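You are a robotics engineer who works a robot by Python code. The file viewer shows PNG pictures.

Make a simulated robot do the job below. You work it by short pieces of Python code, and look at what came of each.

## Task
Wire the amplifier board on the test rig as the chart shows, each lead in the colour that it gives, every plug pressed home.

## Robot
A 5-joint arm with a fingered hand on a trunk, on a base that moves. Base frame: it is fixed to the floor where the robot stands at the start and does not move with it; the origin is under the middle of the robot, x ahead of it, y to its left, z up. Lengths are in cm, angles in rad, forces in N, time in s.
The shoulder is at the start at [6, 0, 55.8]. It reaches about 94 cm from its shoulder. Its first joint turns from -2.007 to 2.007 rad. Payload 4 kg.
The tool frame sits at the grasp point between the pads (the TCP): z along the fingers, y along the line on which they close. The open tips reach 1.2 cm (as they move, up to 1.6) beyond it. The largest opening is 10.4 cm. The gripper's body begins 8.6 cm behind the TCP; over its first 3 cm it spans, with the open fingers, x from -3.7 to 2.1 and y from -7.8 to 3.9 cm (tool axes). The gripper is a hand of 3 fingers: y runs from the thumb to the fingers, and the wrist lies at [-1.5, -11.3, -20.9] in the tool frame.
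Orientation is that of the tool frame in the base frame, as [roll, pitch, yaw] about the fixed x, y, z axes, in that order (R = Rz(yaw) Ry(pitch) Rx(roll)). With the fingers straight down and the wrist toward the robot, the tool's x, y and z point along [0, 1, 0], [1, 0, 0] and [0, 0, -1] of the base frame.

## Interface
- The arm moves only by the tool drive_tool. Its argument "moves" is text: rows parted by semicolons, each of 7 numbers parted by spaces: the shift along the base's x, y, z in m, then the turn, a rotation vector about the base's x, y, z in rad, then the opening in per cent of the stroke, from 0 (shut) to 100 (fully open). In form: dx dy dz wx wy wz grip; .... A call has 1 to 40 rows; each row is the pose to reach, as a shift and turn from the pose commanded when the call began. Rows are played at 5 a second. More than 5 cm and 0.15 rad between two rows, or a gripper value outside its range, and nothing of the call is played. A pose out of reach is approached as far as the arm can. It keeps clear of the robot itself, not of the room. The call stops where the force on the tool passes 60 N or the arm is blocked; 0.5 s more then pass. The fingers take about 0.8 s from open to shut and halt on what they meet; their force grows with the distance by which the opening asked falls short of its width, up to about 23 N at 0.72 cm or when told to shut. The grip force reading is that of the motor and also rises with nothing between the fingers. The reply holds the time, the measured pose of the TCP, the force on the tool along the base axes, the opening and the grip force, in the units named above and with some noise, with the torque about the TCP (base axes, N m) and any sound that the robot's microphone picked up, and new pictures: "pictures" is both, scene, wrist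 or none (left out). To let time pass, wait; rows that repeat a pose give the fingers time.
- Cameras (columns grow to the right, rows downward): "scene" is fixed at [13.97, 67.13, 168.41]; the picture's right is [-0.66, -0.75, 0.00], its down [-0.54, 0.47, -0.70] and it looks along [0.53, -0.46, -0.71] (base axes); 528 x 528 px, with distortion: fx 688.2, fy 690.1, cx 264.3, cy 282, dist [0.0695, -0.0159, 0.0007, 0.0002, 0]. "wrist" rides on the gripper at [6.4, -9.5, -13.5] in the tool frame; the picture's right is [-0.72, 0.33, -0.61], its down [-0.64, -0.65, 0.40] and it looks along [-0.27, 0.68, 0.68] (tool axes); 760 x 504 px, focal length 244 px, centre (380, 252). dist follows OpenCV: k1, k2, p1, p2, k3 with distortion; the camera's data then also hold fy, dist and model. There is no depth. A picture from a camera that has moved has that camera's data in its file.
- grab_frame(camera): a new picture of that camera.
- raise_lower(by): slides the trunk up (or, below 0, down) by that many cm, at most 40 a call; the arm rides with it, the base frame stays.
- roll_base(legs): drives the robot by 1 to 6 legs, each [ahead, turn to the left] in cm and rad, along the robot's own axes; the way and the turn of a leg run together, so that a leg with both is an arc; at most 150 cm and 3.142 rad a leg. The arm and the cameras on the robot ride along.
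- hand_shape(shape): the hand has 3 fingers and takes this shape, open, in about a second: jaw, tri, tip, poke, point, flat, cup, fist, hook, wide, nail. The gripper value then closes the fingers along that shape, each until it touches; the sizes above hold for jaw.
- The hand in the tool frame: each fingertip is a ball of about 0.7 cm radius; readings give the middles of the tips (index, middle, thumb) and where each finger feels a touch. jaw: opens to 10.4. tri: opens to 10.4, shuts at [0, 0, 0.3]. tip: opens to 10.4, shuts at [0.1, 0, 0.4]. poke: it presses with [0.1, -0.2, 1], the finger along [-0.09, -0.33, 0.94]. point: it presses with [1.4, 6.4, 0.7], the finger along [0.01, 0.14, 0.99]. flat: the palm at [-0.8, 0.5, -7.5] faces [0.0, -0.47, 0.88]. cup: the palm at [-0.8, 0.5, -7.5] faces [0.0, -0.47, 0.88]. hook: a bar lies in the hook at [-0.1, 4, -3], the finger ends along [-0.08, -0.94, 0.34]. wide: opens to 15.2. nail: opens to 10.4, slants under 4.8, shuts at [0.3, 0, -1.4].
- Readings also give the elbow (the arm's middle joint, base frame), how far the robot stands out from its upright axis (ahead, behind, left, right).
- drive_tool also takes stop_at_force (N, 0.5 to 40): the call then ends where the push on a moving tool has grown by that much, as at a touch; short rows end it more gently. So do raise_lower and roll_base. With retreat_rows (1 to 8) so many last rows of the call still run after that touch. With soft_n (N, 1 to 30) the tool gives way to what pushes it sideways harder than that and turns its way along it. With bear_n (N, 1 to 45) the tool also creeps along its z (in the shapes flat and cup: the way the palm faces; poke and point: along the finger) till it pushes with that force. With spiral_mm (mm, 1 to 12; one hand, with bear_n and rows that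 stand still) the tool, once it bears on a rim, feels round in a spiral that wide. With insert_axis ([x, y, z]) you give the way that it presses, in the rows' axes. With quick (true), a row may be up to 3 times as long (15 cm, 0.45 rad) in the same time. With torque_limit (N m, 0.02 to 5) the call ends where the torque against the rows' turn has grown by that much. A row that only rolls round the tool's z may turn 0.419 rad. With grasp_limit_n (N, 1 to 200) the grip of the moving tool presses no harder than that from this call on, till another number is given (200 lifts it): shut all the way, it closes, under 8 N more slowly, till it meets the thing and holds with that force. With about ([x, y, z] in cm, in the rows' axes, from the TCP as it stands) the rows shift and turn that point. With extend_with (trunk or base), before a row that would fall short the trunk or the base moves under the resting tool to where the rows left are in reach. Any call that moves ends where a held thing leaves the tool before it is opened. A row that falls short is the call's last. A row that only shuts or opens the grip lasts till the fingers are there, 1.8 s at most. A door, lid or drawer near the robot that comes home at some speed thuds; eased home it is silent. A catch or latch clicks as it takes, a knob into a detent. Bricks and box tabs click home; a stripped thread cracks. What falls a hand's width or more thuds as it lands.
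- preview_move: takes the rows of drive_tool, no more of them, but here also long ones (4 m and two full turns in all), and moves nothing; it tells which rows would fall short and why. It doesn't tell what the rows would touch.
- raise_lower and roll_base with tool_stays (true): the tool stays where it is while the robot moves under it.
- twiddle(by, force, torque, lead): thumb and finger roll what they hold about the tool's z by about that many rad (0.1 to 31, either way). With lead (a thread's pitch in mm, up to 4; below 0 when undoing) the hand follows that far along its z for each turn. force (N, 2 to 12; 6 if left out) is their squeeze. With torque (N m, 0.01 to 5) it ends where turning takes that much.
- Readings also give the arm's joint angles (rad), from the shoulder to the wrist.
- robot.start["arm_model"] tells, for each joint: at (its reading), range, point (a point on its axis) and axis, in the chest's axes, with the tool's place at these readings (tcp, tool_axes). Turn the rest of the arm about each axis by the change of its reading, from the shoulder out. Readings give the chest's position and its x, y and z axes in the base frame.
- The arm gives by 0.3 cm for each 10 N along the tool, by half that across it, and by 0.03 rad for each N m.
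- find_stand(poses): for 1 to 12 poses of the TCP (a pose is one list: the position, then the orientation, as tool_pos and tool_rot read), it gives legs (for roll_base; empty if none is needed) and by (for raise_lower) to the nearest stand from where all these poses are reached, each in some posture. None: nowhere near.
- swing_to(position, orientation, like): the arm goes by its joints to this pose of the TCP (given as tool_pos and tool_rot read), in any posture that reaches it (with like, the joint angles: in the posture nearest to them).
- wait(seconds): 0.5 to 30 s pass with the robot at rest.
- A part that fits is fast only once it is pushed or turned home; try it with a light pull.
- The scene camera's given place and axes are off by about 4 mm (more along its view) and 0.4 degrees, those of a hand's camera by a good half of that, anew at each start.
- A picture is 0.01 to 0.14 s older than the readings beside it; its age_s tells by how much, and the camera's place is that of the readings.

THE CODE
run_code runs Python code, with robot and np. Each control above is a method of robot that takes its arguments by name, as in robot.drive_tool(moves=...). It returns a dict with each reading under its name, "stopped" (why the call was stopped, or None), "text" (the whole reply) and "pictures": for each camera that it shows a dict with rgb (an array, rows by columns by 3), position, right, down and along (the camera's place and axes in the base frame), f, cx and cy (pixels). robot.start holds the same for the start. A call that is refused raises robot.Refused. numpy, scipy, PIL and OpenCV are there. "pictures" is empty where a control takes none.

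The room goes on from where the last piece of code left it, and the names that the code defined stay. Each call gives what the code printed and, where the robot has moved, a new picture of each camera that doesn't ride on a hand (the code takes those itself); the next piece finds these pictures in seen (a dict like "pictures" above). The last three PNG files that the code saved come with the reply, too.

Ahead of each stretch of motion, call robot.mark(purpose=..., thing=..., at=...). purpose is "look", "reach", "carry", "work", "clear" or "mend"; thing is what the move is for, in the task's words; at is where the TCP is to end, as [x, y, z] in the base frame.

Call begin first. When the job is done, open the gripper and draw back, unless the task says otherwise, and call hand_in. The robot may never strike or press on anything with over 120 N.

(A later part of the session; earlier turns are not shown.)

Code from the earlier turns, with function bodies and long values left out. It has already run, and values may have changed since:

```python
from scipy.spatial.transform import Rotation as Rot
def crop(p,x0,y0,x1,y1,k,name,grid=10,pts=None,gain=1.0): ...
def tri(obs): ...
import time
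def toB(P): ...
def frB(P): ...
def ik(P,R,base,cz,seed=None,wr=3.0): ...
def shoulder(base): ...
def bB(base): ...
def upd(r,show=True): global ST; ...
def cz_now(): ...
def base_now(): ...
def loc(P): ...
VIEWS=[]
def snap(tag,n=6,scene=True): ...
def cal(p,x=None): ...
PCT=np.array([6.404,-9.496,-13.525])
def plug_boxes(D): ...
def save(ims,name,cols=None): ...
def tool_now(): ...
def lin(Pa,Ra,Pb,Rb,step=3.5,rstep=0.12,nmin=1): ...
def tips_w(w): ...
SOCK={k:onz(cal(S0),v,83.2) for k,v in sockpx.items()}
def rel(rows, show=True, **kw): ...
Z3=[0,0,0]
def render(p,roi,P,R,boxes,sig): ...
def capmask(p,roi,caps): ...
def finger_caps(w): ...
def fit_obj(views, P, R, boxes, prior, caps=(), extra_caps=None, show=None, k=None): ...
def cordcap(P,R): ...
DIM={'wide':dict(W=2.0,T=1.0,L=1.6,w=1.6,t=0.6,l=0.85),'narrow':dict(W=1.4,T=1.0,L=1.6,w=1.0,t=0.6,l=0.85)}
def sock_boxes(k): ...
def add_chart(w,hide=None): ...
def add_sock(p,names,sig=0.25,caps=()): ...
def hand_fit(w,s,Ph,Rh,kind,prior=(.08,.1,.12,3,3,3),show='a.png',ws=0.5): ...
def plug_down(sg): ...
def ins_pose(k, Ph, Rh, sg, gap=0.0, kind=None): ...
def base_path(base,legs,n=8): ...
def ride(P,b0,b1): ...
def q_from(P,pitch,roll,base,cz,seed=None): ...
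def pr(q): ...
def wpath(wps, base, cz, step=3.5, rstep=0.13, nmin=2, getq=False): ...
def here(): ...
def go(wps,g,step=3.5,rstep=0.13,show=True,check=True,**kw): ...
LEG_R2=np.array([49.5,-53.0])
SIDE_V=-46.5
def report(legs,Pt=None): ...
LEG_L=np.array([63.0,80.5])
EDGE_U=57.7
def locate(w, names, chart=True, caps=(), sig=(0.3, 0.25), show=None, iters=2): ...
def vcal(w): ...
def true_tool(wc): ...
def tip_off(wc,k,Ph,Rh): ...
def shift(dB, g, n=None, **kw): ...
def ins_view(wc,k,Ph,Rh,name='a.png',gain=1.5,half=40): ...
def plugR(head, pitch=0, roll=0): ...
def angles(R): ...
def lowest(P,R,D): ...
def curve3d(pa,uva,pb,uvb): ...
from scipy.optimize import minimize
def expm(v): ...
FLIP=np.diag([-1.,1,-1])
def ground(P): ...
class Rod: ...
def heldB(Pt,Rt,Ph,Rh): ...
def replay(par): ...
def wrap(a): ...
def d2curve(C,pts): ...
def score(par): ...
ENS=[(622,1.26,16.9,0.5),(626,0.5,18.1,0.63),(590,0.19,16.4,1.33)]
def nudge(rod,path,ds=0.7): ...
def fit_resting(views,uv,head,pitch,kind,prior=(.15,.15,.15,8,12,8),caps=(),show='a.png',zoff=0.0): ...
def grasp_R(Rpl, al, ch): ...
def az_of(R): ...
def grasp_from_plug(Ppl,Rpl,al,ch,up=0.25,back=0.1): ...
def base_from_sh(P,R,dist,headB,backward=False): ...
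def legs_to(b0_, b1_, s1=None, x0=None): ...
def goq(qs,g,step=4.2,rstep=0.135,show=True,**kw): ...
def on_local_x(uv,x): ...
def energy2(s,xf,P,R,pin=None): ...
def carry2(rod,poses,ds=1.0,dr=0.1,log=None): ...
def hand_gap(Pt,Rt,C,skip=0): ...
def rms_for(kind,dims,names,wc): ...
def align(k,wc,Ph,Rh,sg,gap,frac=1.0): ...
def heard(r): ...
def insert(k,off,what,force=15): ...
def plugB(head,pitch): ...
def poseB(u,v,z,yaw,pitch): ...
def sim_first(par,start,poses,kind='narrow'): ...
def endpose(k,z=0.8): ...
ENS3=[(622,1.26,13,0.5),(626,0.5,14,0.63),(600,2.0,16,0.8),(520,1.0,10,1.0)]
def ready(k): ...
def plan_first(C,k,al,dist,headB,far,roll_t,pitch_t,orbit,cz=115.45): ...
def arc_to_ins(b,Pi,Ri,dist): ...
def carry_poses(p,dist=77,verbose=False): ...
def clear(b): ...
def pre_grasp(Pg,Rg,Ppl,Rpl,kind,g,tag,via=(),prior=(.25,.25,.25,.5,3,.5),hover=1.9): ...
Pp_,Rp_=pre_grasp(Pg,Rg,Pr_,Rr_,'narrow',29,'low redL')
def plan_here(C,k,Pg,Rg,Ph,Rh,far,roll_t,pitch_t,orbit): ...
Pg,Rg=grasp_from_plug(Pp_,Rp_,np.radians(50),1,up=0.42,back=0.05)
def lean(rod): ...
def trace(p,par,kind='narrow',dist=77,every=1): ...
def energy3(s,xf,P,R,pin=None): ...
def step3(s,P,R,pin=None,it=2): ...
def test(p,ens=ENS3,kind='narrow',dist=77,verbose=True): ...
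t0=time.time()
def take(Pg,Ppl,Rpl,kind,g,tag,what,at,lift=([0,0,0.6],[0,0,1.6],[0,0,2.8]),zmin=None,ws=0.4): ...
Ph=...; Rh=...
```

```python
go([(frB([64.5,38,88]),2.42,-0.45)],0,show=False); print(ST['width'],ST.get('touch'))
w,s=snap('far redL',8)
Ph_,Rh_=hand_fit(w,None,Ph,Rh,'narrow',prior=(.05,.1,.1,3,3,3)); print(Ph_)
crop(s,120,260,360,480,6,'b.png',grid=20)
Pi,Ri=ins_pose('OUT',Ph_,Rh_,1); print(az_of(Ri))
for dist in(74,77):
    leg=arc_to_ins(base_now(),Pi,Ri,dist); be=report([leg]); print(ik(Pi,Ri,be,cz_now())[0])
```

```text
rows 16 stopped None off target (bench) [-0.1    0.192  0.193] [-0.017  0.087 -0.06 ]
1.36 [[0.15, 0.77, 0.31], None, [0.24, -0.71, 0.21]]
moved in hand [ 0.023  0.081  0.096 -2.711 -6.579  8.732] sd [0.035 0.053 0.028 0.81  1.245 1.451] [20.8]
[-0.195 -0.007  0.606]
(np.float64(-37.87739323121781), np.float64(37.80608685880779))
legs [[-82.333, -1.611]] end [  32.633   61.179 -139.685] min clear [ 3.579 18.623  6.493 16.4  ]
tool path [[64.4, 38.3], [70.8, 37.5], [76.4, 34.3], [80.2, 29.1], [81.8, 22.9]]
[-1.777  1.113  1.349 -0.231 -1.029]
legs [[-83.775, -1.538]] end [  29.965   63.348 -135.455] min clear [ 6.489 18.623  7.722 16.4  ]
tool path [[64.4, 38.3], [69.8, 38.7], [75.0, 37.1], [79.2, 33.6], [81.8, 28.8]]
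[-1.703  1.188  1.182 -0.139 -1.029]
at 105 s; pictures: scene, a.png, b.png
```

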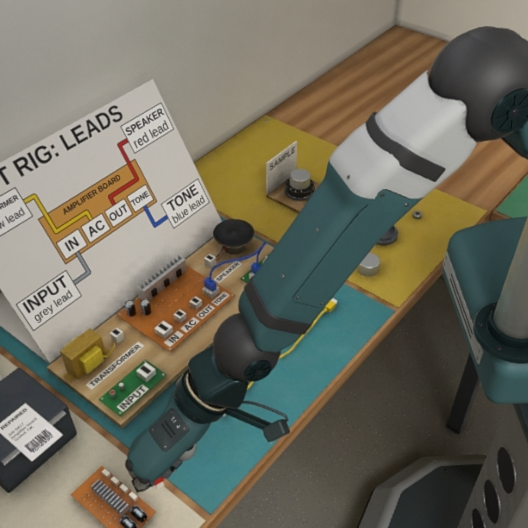

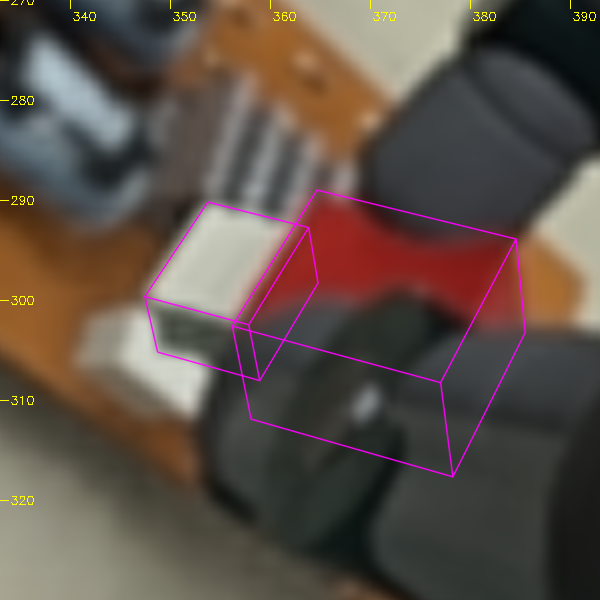

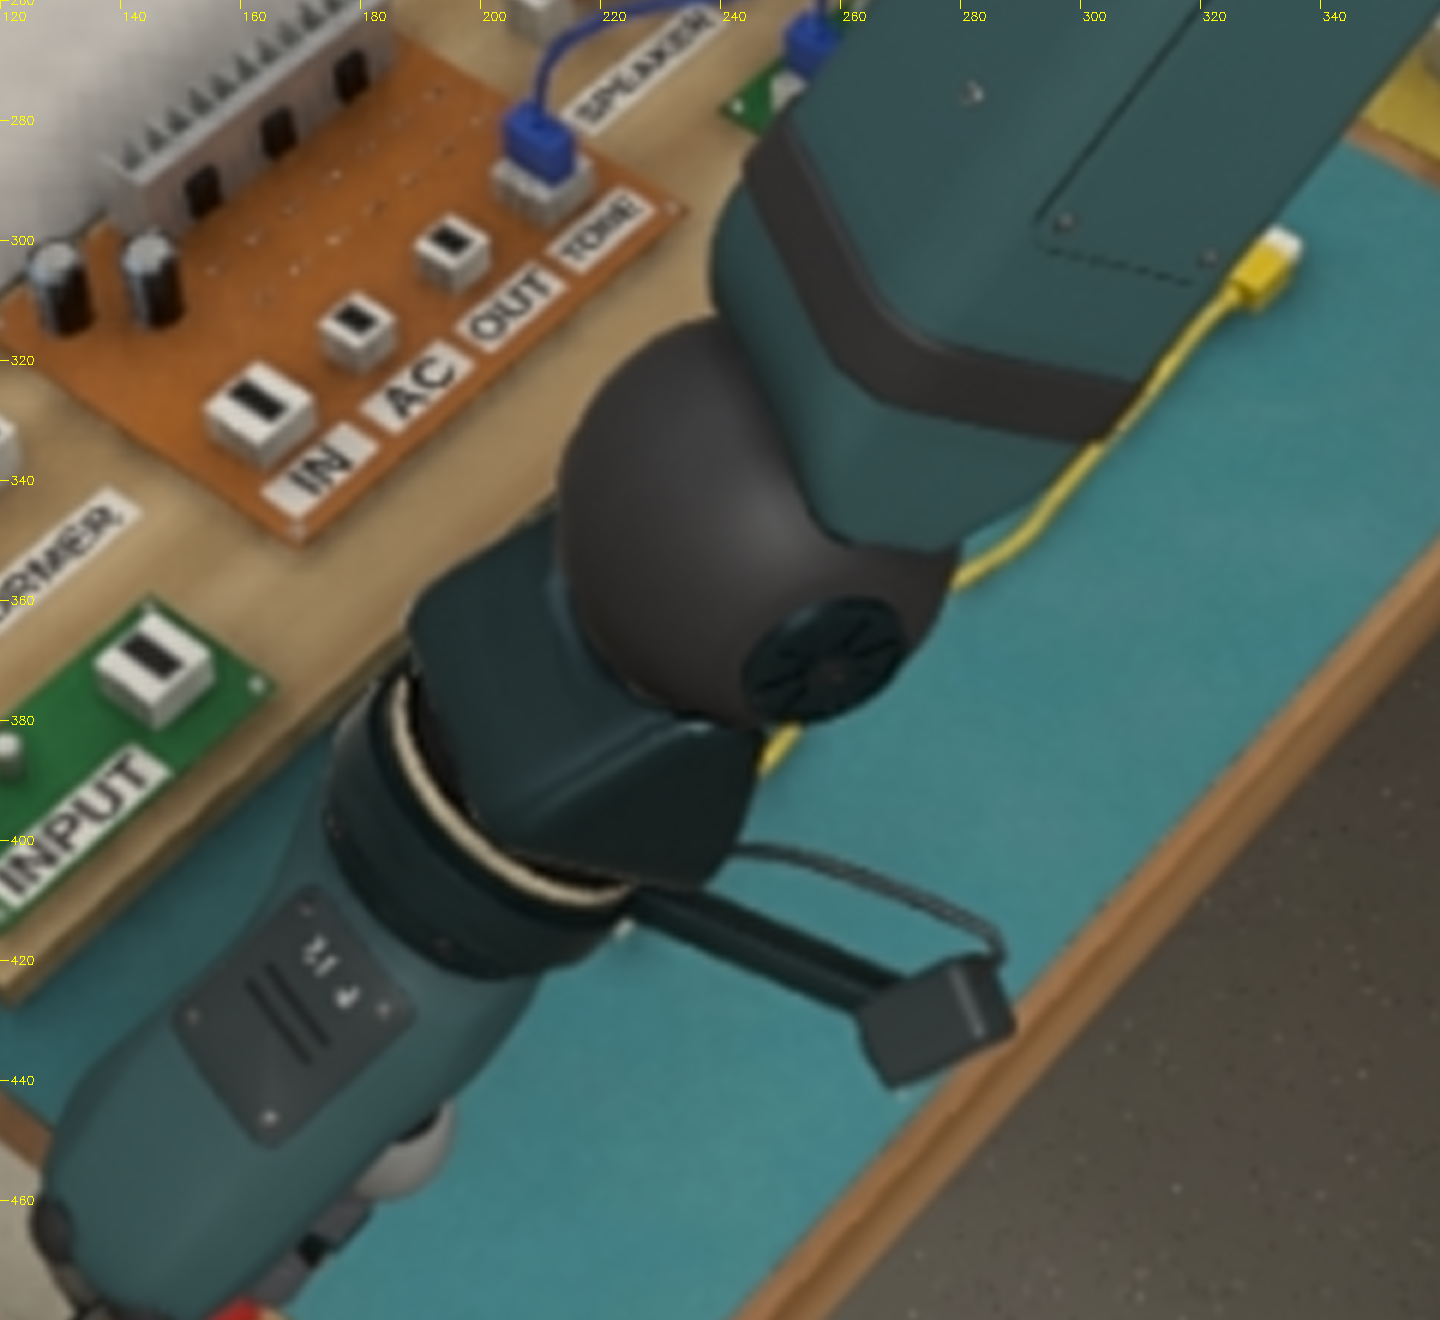

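```python
def V(tag): return [v for v in VIEWS if v[0]['tag']==tag][-1]
wa,wb,wd=V('over blueR')[0],V('low blueR')[0],V('at blueR')[0]
save([crop(wa,270,70,430,130,6,None,gain=1.6),crop(wb,270,15,430,75,6,None,gain=1.6),crop(wd,270,5,430,65,6,None,gain=1.6)],'a.png',1)
crop(VIEWS[-1][1],430,200,528,528,4,'b.png',gain=1.8)
```

```text
at 105 s; pictures: a.png, b.png
```

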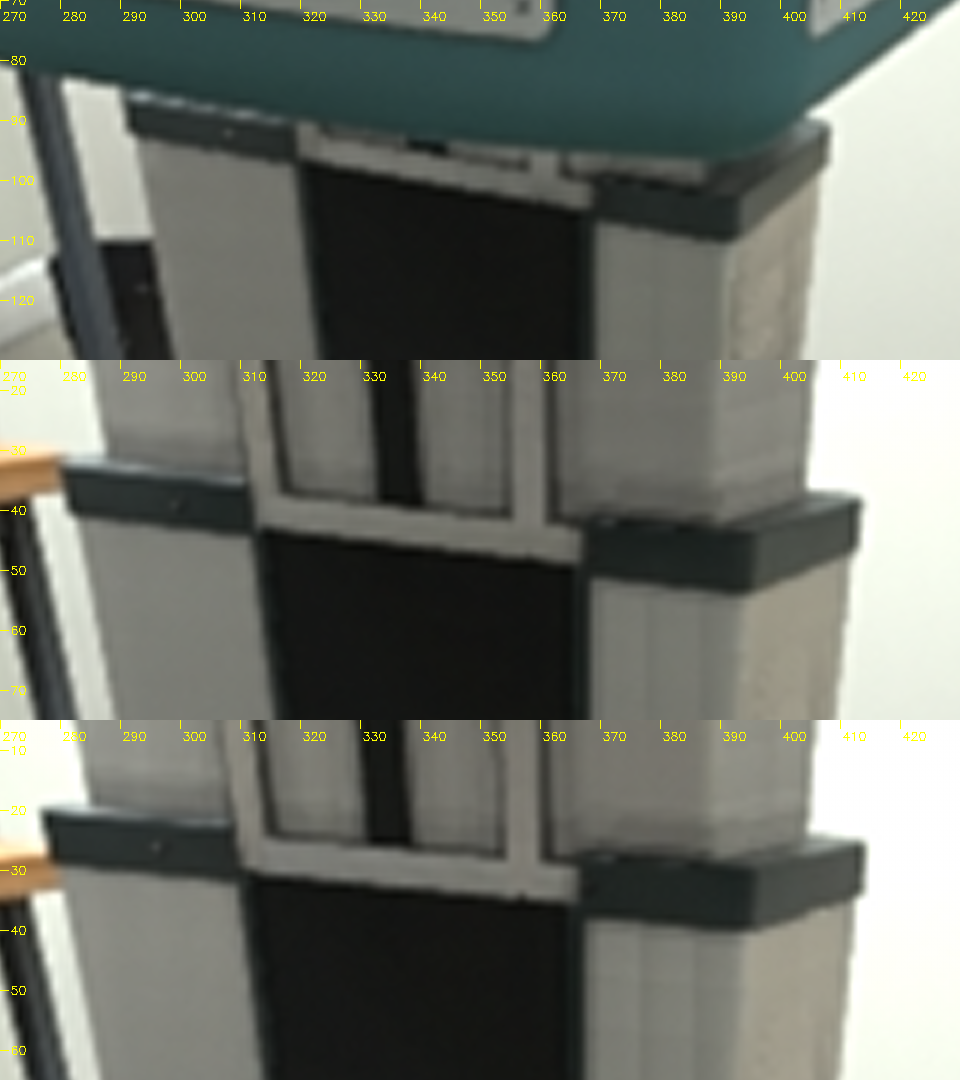

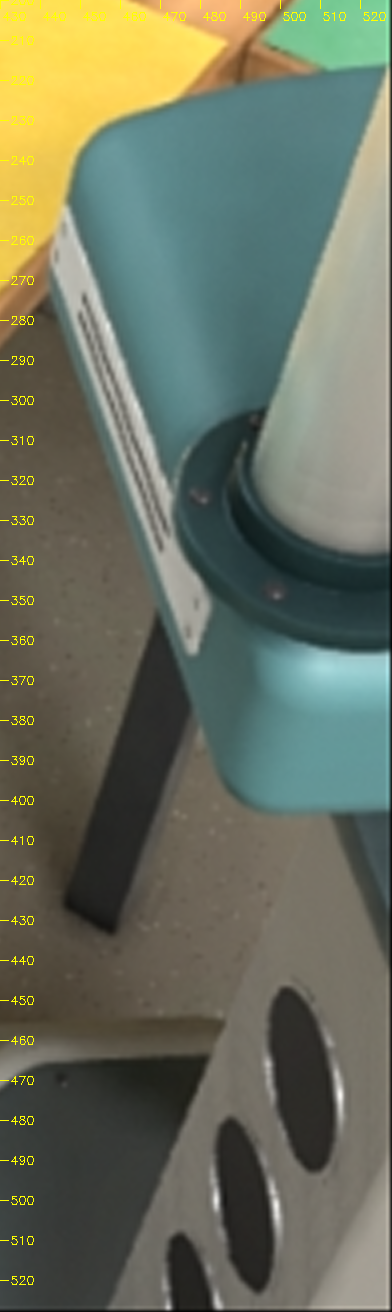

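```python
b=wa['base']
for nm,uvs in(('front right',[(291.3,92),(281.3,40.5),(278,28)]),('front left',[(392.5,110),(394.8,53.8),(395.5,40)]),('rear left',[(408,96),(413,45.5),(413.8,32)])):
    X,e=tri([(cal(v),uv) for v,uv in zip((wa,wb,wd),uvs)]); print(nm,loc(X),e)
```

```text
front right [ -4.619 -13.263  89.955] [array([ 0.1, -0. ]), array([ 0.2, -0. ]), array([-0.3,  0.1])]
front left [-5.367 13.226 89.848] [array([ 0.3, -0.1]), array([0.4, 0.3]), array([-0.8, -0.2])]
rear left [-16.195  13.283  90.154] [array([0.1, 0. ]), array([ 0.2, -0.2]), array([-0.4,  0.2])]
at 105 s; pictures: none, as the robot has not moved
```

```python
def clear(b):
    p=bB(b); h=np.radians(p[2]); R2=np.array([[np.cos(h),-np.sin(h)],[np.sin(h),np.cos(h)]])
    cs=np.array([[sx,sy] for sx in(-16.5,-4.5) for sy in(-13.3,13.3)])@R2.T+p[:2]
    out=[EDGE_U-cs[:,0].max(),cs[:,1].min()-SIDE_V]
    for L in(LEG_L,LEG_R2):
        l=R2.T@(L-p[:2]); wheel=np.linalg.norm(np.maximum(np.abs(l)-[12,32.6],0))
        out.append(min(np.linalg.norm(l)-29.5,wheel))
    return np.array(out)
def mixR(Ra,Rb,f): return Ra@Rot.from_rotvec(Rot.from_matrix(Ra.T@Rb).as_rotvec()*f).as_matrix()
RhN=mixR(Rh,Rh_,0.45); PhN=(Ph+Ph_)/2
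Pi,Ri=ins_pose('OUT',PhN,RhN,1); print(az_of(Ri))
leg=arc_to_ins(base_now(),Pi,Ri,75.5); be=report([leg])
assert clear(be).min()>4
upd(robot.roll_base(legs=[[float(leg[0]),float(leg[1])]]),False); print(ST['stopped'],bB(base_now()),ST['width'],ST.get('touch'),ST['fingertips'])
w,s=snap('left redL',8)
crop(w,0,0,760,504,2,'c.png',grid=50)
Ph_,Rh_=hand_fit(w,None,PhN,RhN,'narrow',prior=(.05,.1,.1,3,3,3)); print(Ph_)
```

```text
(np.float64(-40.10481737013113), np.float64(35.93131478856325))
legs [[-85.803, -1.623]] end [  33.257   64.126 -140.346] min clear [ 3.252 28.409  4.452 16.4  ]
tool path [[64.4, 38.3], [70.4, 38.1], [76.0, 35.5], [80.0, 31.0], [82.0, 25.3]]
Traceback (most recent call last):
  File "code73", line 14, in <module>
    assert clear(be).min()>4
           ^^^^^^^^^^^^^^^^^
AssertionError
at 105 s; pictures: none, as the robot has not moved
```

```python
for dist,hd,s1 in((78,-141,-45),(78,-143,-60),(79,-143,-60),(79,-143,-70)):
    bb=base_from_sh(Pi,Ri,dist-3.3,hd); legs=legs_to(base_now(),bb,s1,[-0.8,-40,-0.8]); be=report(legs); print(np.linalg.norm(shoulder(be)[:2]-Pi[:2]),ik(Pi,Ri,be,cz_now())[0])
```

```text
legs [[-45.0, -0.918], [-39.188, -0.716]] end [  35.355   62.343 -141.   ] min clear [ 1.152 28.409  3.575 16.4  ]
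tool path [[64.4, 38.3], [68.3, 37.8], [72.1, 36.4], [75.4, 34.1], [78.2, 31.2], [80.1, 29.6], [81.6, 27.6], [82.8, 25.3], [83.6, 22.9]]
72.81474717999095 [-1.761  1.088  1.426 -0.316 -0.954]
legs [[-60.0, -1.201], [-24.482, -0.468]] end [  35.484   62.178 -143.   ] min clear [ 1.035 28.409  3.558 16.4  ]
tool path [[64.4, 38.3], [69.4, 37.7], [74.0, 35.6], [77.7, 32.3], [80.4, 28.0], [81.2, 26.3], [81.8, 24.6], [82.2, 22.9], [82.3, 21.1]]
72.81474717996441 [-1.796  1.088  1.426 -0.316 -0.954]
legs [[-60.0, -1.173], [-25.013, -0.496]] end [  34.719   62.822 -143.   ] min clear [ 1.8   28.409  3.852 16.4  ]
tool path [[64.4, 38.3], [69.1, 38.0], [73.5, 36.3], [77.2, 33.5], [80.0, 29.7], [80.7, 27.8], [81.3, 25.8], [81.5, 23.8], [81.6, 21.7]]
73.81437213427434 [-1.796  1.11   1.376 -0.287 -0.954]
legs [[-70.0, -1.37], [-14.997, -0.3]] end [  34.719   62.822 -143.   ] min clear [ 1.8   28.409  3.852 16.4  ]
tool path [[64.4, 38.3], [69.8, 37.8], [74.8, 35.5], [78.7, 31.7], [81.2, 26.7], [81.4, 25.5], [81.6, 24.3], [81.6, 23.0], [81.6, 21.7]]
73.81437213428543 [-1.796  1.11   1.376 -0.287 -0.954]
at 105 s; pictures: none, as the robot has not moved
```

```python
bb=base_from_sh(Pi,Ri,80,-143); legs=legs_to(base_now(),bb,-68,[-1.2,-20,-0.4]); be=report(legs); print(np.linalg.norm(shoulder(be)[:2]-Pi[:2]),ik(Pi,Ri,be,cz_now())[0])
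def roll(legs,minc=4.5):
    bp=base_path(base_now(),legs); assert np.min([clear(x) for x in bp])>minc
    upd(robot.roll_base(legs=[[float(a),float(b_)] for a,b_ in legs]),False); print(ST['stopped'],'base',bB(base_now()),'planned',bB(bp[-1]),ST['width'],ST.get('touch'),heard(ST))
roll(legs)
w,s=snap('left redL',8)
crop(w,0,0,760,504,2,'c.png',grid=50)
Ph_,Rh_=hand_fit(w,None,PhN,RhN,'narrow',prior=(.05,.1,.1,3,3,3)); print(Ph_)
```

```text
legs [[-68.0, -1.209], [-19.273, -0.46]] end [  31.43    65.592 -143.   ] min clear [ 5.089 28.409  5.413 16.4  ]
tool path [[64.4, 38.3], [68.3, 39.2], [72.4, 38.9], [76.2, 37.5], [79.4, 34.9], [79.6, 32.3], [79.5, 29.7], [79.0, 27.1], [78.3, 24.5]]
78.11286883963052 [-1.796  1.217  1.135 -0.154 -0.954]
None base [  31.033   64.869 -142.629] planned [  31.43    65.592 -143.   ] 1.42 [[0.13, 0.65, 0.2], None, [0.03, -0.74, 0.22]] []
moved in hand [ 0.013 -0.203 -0.029  1.471 -2.951 -3.381] sd [0.039 0.056 0.028 1.145 1.341 2.188] [13.9]
[-0.427 -0.004  0.708]
at 110 s; pictures: scene, c.png, a.png
```

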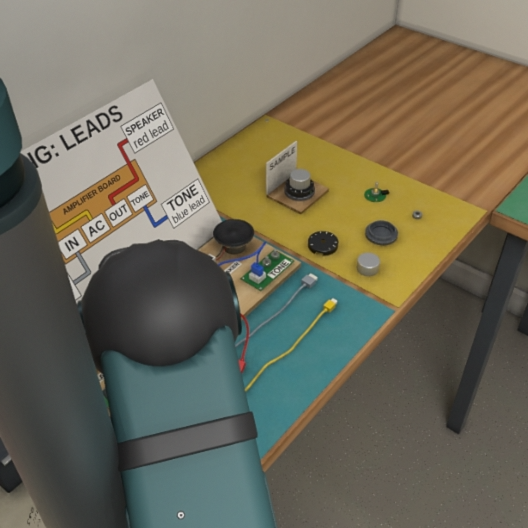

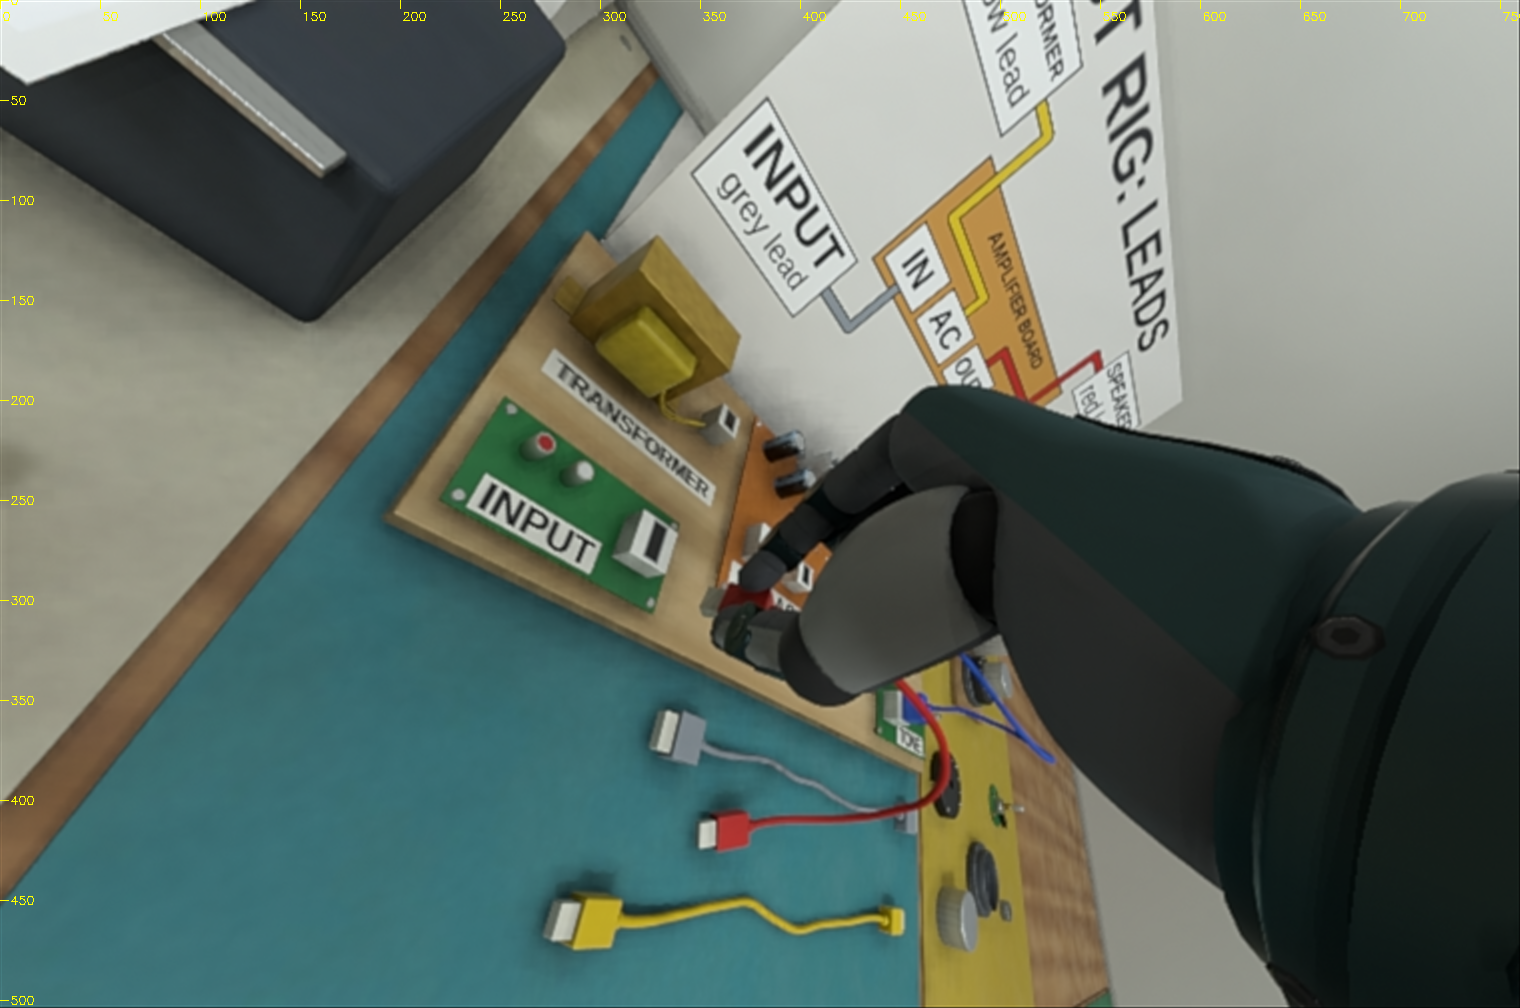

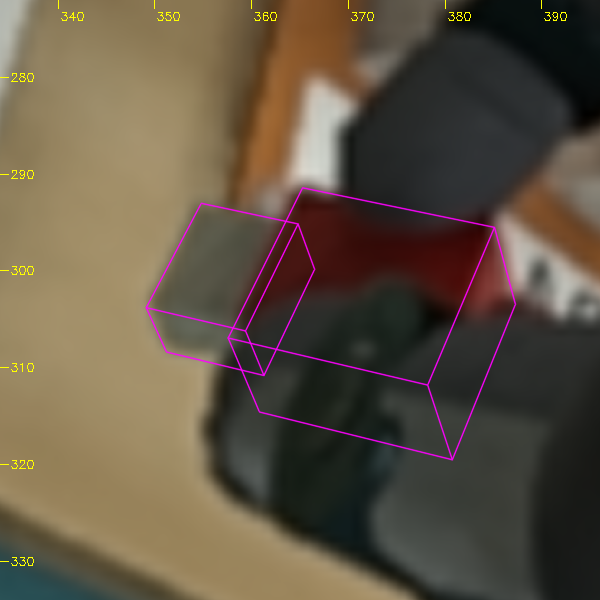

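```python
RhN=mixR(RhN,Rh_,0.5); PhN=(PhN+Ph_)/2
Pi,Ri=ins_pose('OUT',PhN,RhN,1); qi,e,er=ik(Pi+[0,0,1.3],Ri,base_now(),cz_now()); print(qi,er)
h=here(); a1,r1=pr(qi)
go([(frB([82.5,18.5,88]),h[1]+(a1-h[1])*0.4,h[2]+(r1-h[2])*0.4),(Pi+[0,0,1.3],a1,r1)],0,show=False); print(ST['width'],ST.get('touch'),ST['fingertips'])
w,s=snap('over OUT',10)
crop(w,0,0,760,504,2,'c.png',grid=50)
wc,obs=locate(w,['OUT','AC','IN','TRANS'])
Ph4,Rh4=hand_fit(w,None,PhN,RhN,'narrow',prior=(.04,.1,.1,3,3,3),show='b.png'); print(Ph4)
print(tip_off(wc,'OUT',Ph4,Rh4)); ins_view(wc,'OUT',Ph4,Rh4)
```

```text
[-1.8    1.185  1.143 -0.101 -0.934] [ 1.147 -0.656  1.606]
rows 5 stopped None off target (bench) [ 0.189  0.075 -0.238] [ 0.063  0.009 -0.107]
1.42 [[0.12, 0.67, 0.24], None, [0.13, -0.67, 0.2]] [[0.13, 0.99, 0.24], [-0.73, -0.25, -5.8], [0.09, -1.16, 0.18]]
view shift (bench) [-0.022 -0.193  0.103] turn [ 0.089  0.169 -0.022] res {'s_OUT': [-0.2, -0.1], 's_AC': [-0.0, 0.1], 's_IN': [-0.2, 0.1], 's_TRANS': [0.4, -0.0], 'c_RIG': [-0.2, -0.2], 'c_amp': [-0.0, 0.0], 'c_IN': [0.0, -0.0], 'c_AC': [0.1, 0.1], 'c_grey': [0.0, 0.0]}
moved in hand [ 0.006 -0.037 -0.031 -0.463  0.761 -0.053] sd [0.034 0.052 0.028 1.539 1.548 2.455] [5.1]
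[-0.39  -0.002  0.652]
(array([ 0.136, -0.103,  1.143]), array([1.622, 0.038, 1.451]))
at 112 s; pictures: scene, c.png, b.png, a.png
```

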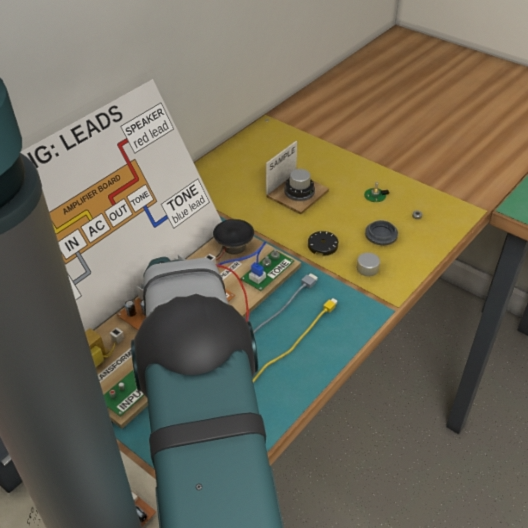

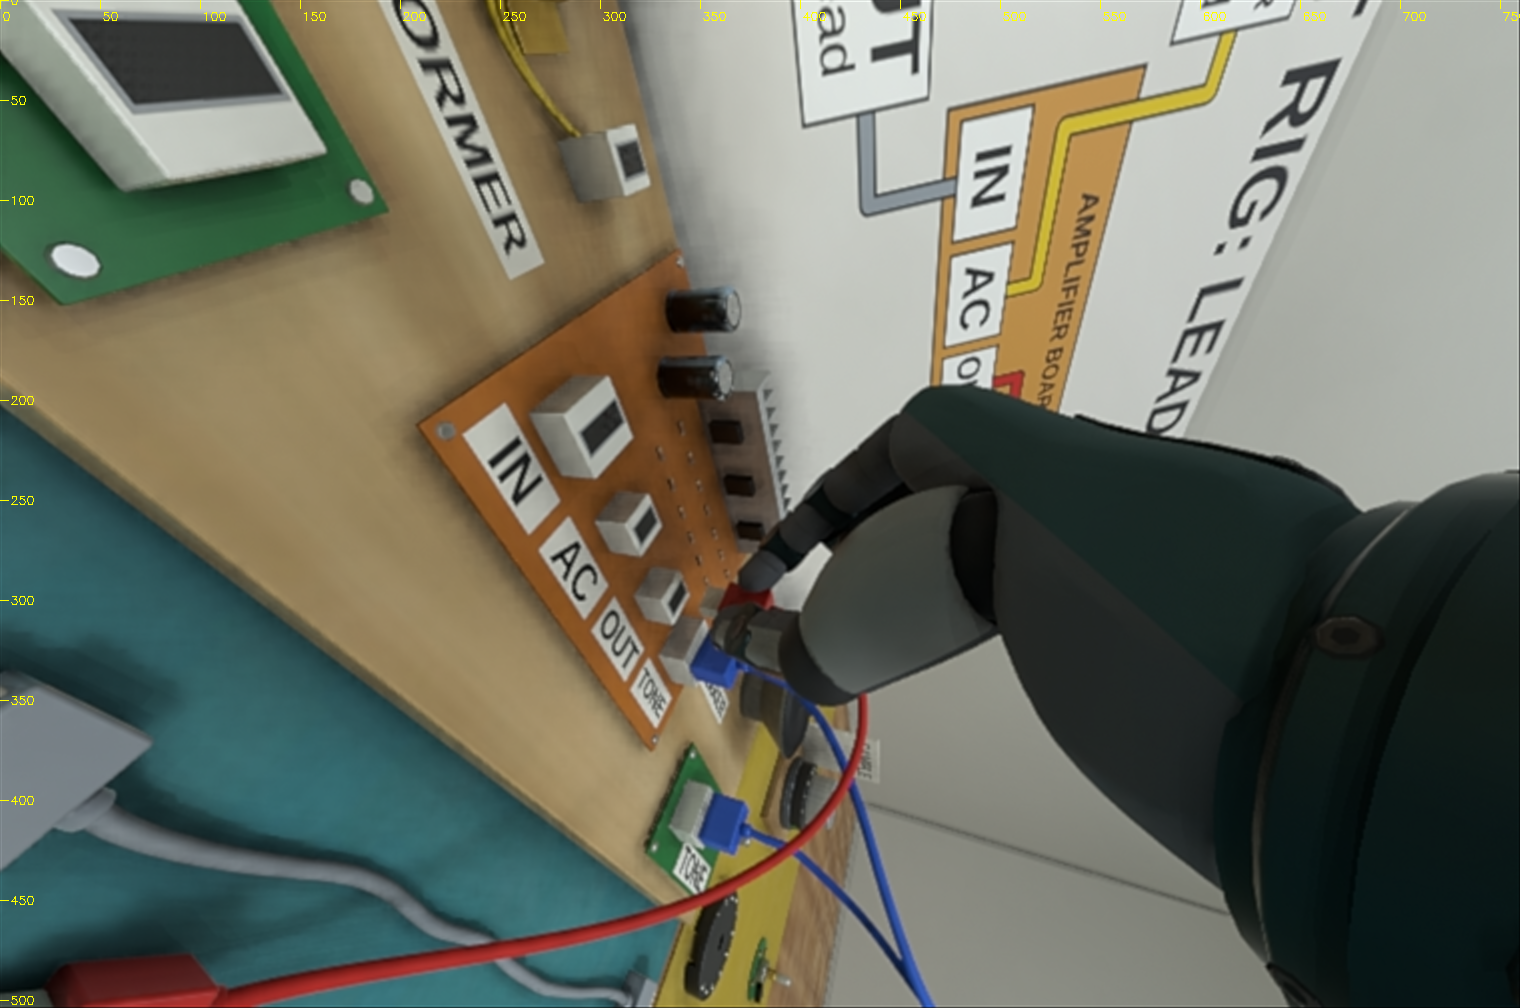

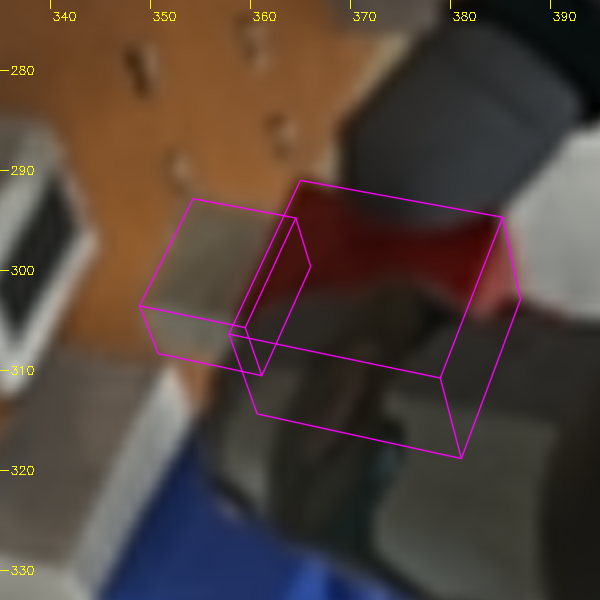

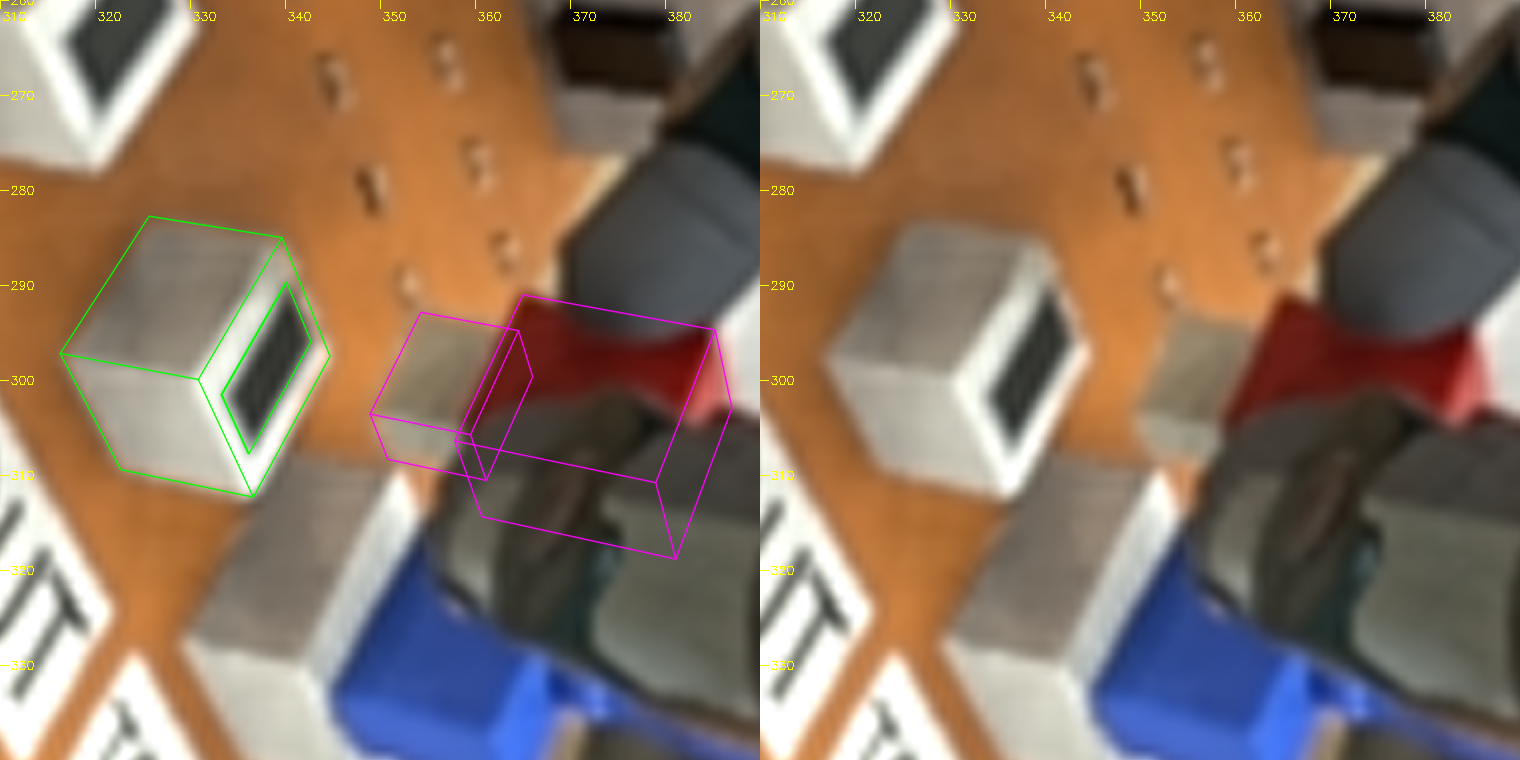

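```python
def along_ray(Ph,d): 
    r=Ph-PCT; return Ph+r/np.linalg.norm(r)*d
Ph4=along_ray(Ph4,-0.06)
off,_=tip_off(wc,'OUT',Ph4,Rh4)
shift([-off[0],-off[1],0.35-off[2]],0,show=False)
w,s=snap('near OUT',8,scene=False)
wc,obs=locate(w,['AC','IN','TRANS']); off,ang=tip_off(wc,'OUT',Ph4,Rh4); print(off,ang); ins_view(wc,'OUT',Ph4,Rh4,name='b.png')
if np.abs(off[:2]).max()<0.3:
    ok=insert('OUT',off,'press the red plug into the amplifier OUT socket')
    print(ST['width'],ST.get('touch'))
    w,s=snap('in OUT',8)
    wc,obs=locate(w,['AC','IN','TRANS']); print(tip_off(wc,'OUT',Ph4,Rh4)); ins_view(wc,'OUT',Ph4,Rh4,gain=1.5)
```

```text
view shift (bench) [ 0.067 -0.072  0.115] turn [0.124 0.148 0.013] res {'s_AC': [-0.1, 0.2], 's_IN': [-0.3, -0.1], 's_TRANS': [0.5, 0.0], 'c_RIG': [-0.1, -0.2], 'c_amp': [-0.0, 0.0], 'c_IN': [-0.0, -0.0], 'c_AC': [0.0, 0.1], 'c_grey': [0.1, 0.0]}
[-0.114 -0.028  0.464] [1.599 0.095 1.364]
entered 0.16 moved [ 0.233  0.055 -0.624] [0.8, -0.1, 4.3] [] True
on the rim?
1.43 [[0.25, 0.66, 0.3], None, [0.08, -0.72, 0.17]]
view shift (bench) [-0.001 -0.093  0.045] turn [ 0.156  0.108 -0.033] res {'s_AC': [-0.1, 0.0], 's_IN': [-0.3, 0.0], 's_TRANS': [0.5, -0.0], 'c_RIG': [-0.1, -0.2], 'c_amp': [-0.0, 0.0], 'c_IN': [0.0, -0.0], 'c_AC': [0.1, 0.1], 'c_grey': [-0.0, 0.1]}
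(array([ 0.06 , -0.009, -0.216]), array([ 1.313, -0.322,  1.454]))
at 116 s; pictures: scene, b.png, a.png
```

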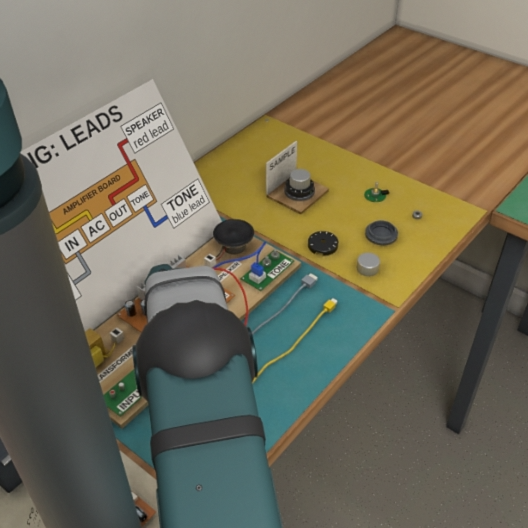

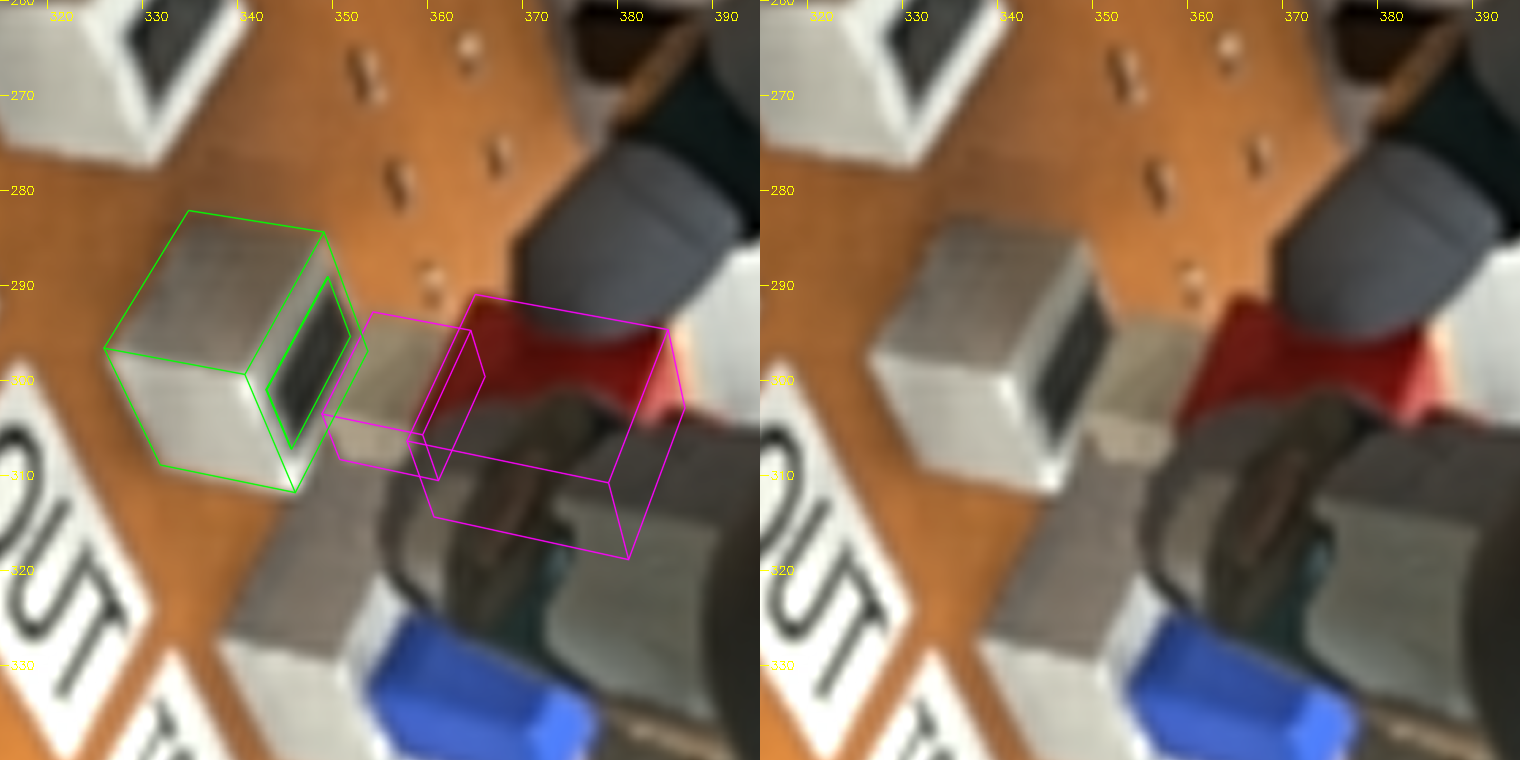

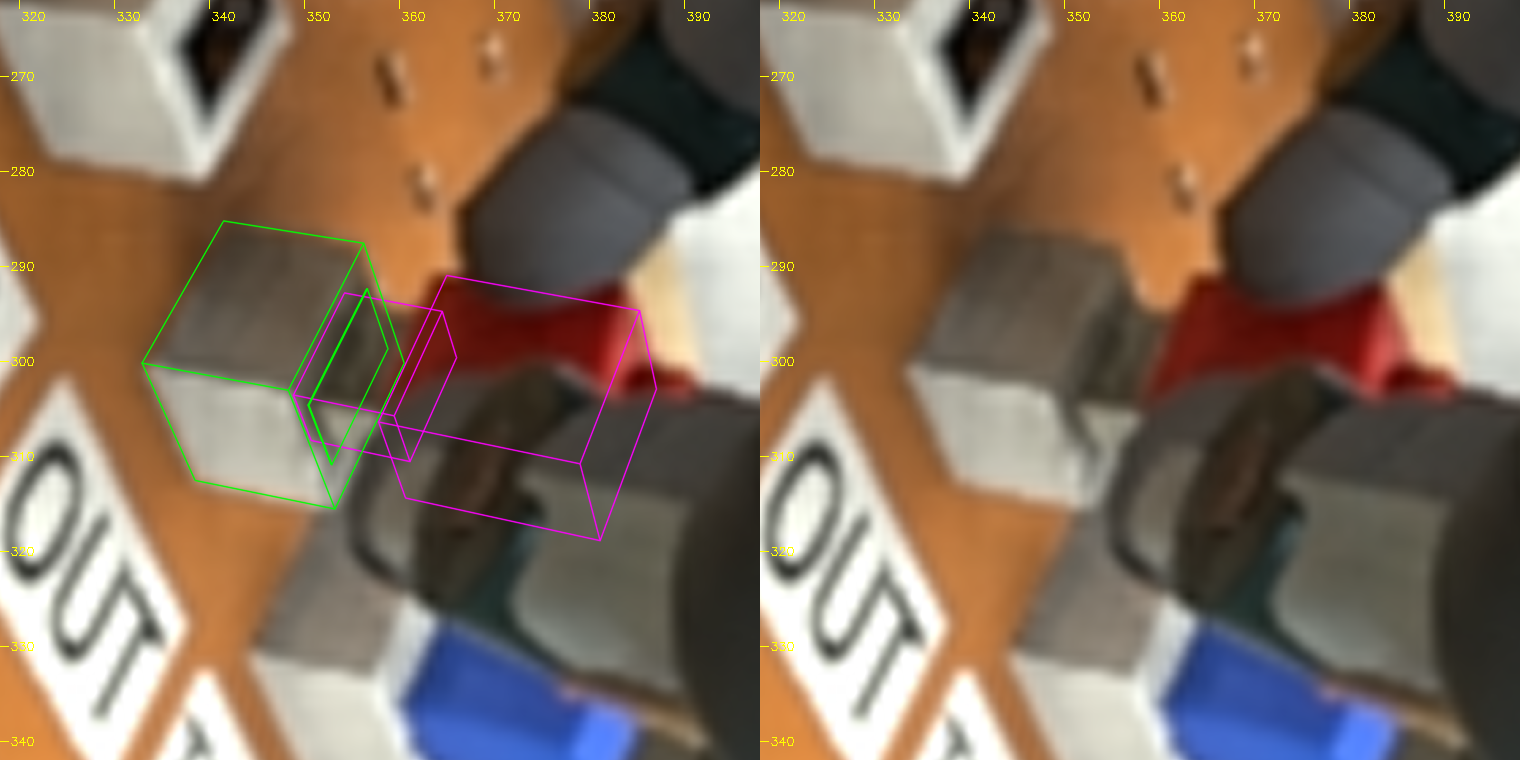

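```python
import inspect
P0_=tool_now()[0]
robot.mark(purpose='work',thing='red plug into OUT',at=[float(x) for x in P0_-[0,0,0.7]])
r=rel([(Z3,Z3,0)]*8,show=False,bear_n=15,insert_axis=[0,0,-1])
print(toB(tool_now()[0]-P0_), r['force'], heard(r), r['stopped'], r['width'], r.get('touch'))
w,s=snap('OUT pressed',8)
from PIL import Image
Image.fromarray(np.clip(w['rgb'],0,255).astype(np.uint8)).resize((1520,1008)).save('a.png')
```

```text
[-0.043  0.036 -0.657] [0.2, 1.5, 9.5] ['heard: snap'] None 1.42 [[0.21, 0.63, 0.3], None, [0.11, -0.74, 0.18]]
at 118 s; pictures: scene, a.png
```

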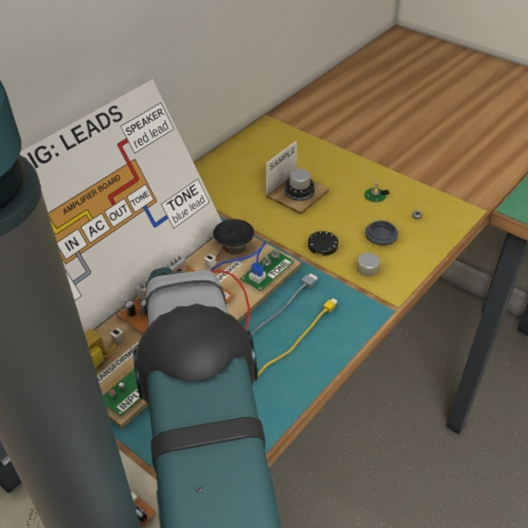

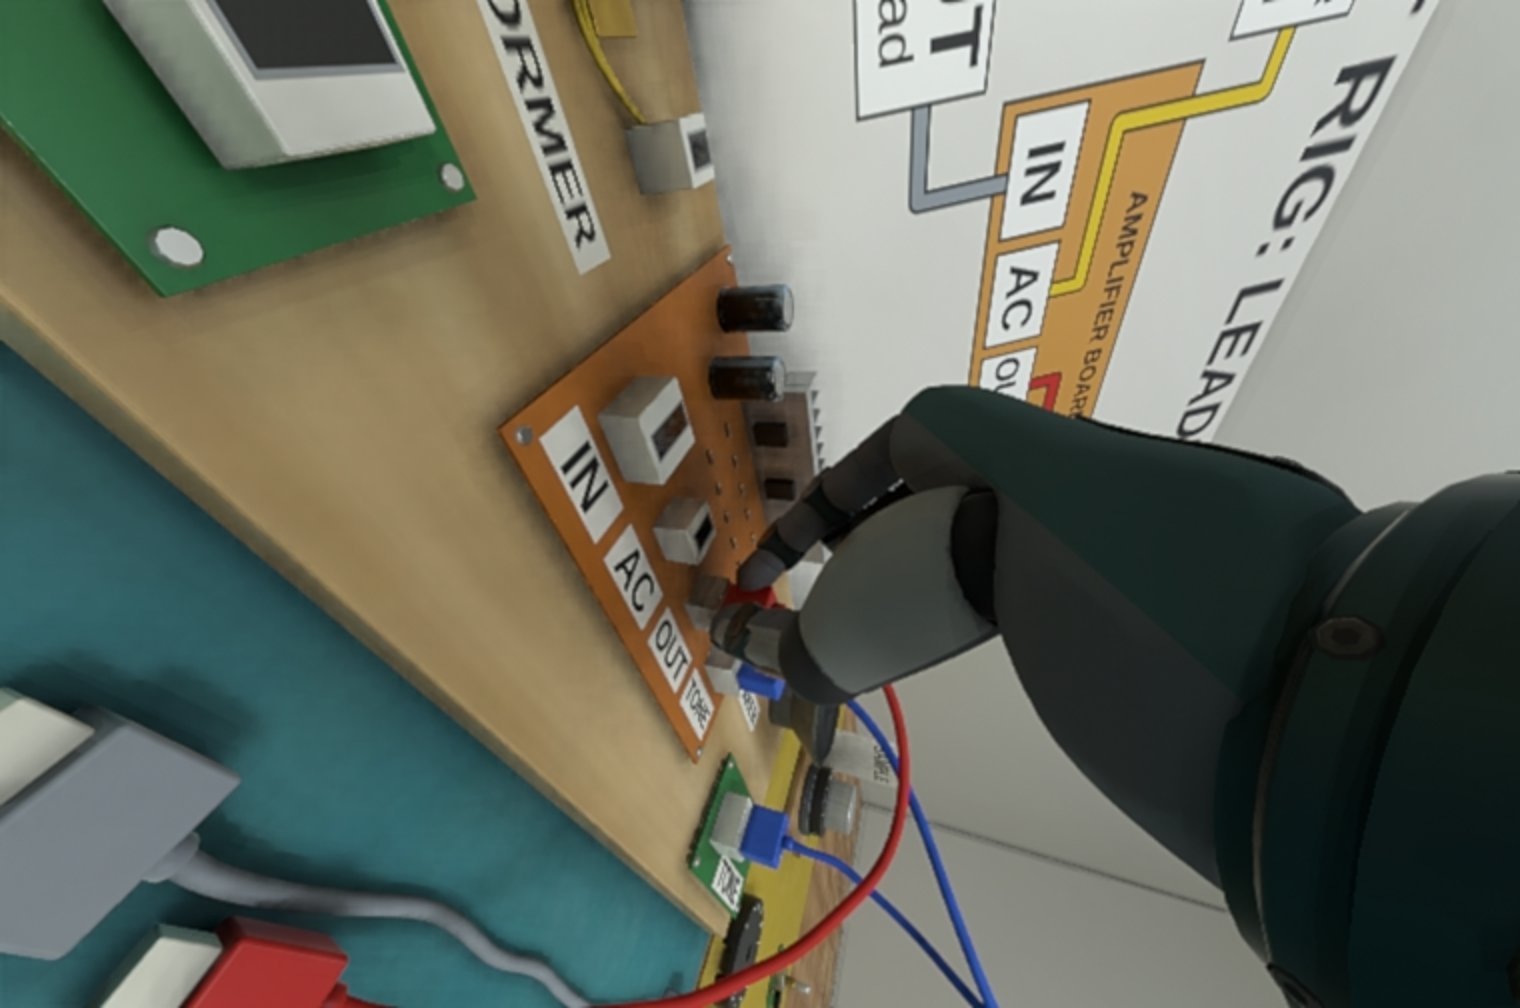

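```python
r=rel([(Z3,Z3,0)]*5,show=False,bear_n=2.5,insert_axis=[0,0,1])
print(toB(tool_now()[0]-P0_), r['force'], heard(r), r['stopped'], r['width'], r.get('touch'))
w,s=snap('OUT pulled',8)
wc,obs=locate(w,['IN','AC','TRANS'])
print(tip_off(wc,'OUT',Ph4,Rh4))
```

```text
[-0.207 -0.139 -0.404] [2.7, -3.9, -2.0] [] None 1.41 [[0.2, 0.64, 0.29], None, [0.29, -0.67, 0.18]]
view shift (bench) [ 0.064 -0.018  0.018] turn [ 0.066  0.129 -0.033] res {'s_IN': [-0.3, 0.0], 's_AC': [-0.2, 0.0], 's_TRANS': [0.5, -0.0], 'c_RIG': [-0.1, -0.2], 'c_amp': [-0.0, 0.0], 'c_IN': [0.0, -0.0], 'c_AC': [0.1, 0.1], 'c_grey': [0.1, 0.1]}
(array([-0.073, -0.048, -0.659]), array([1.513, 0.019, 1.425]))
at 120 s; pictures: scene
```

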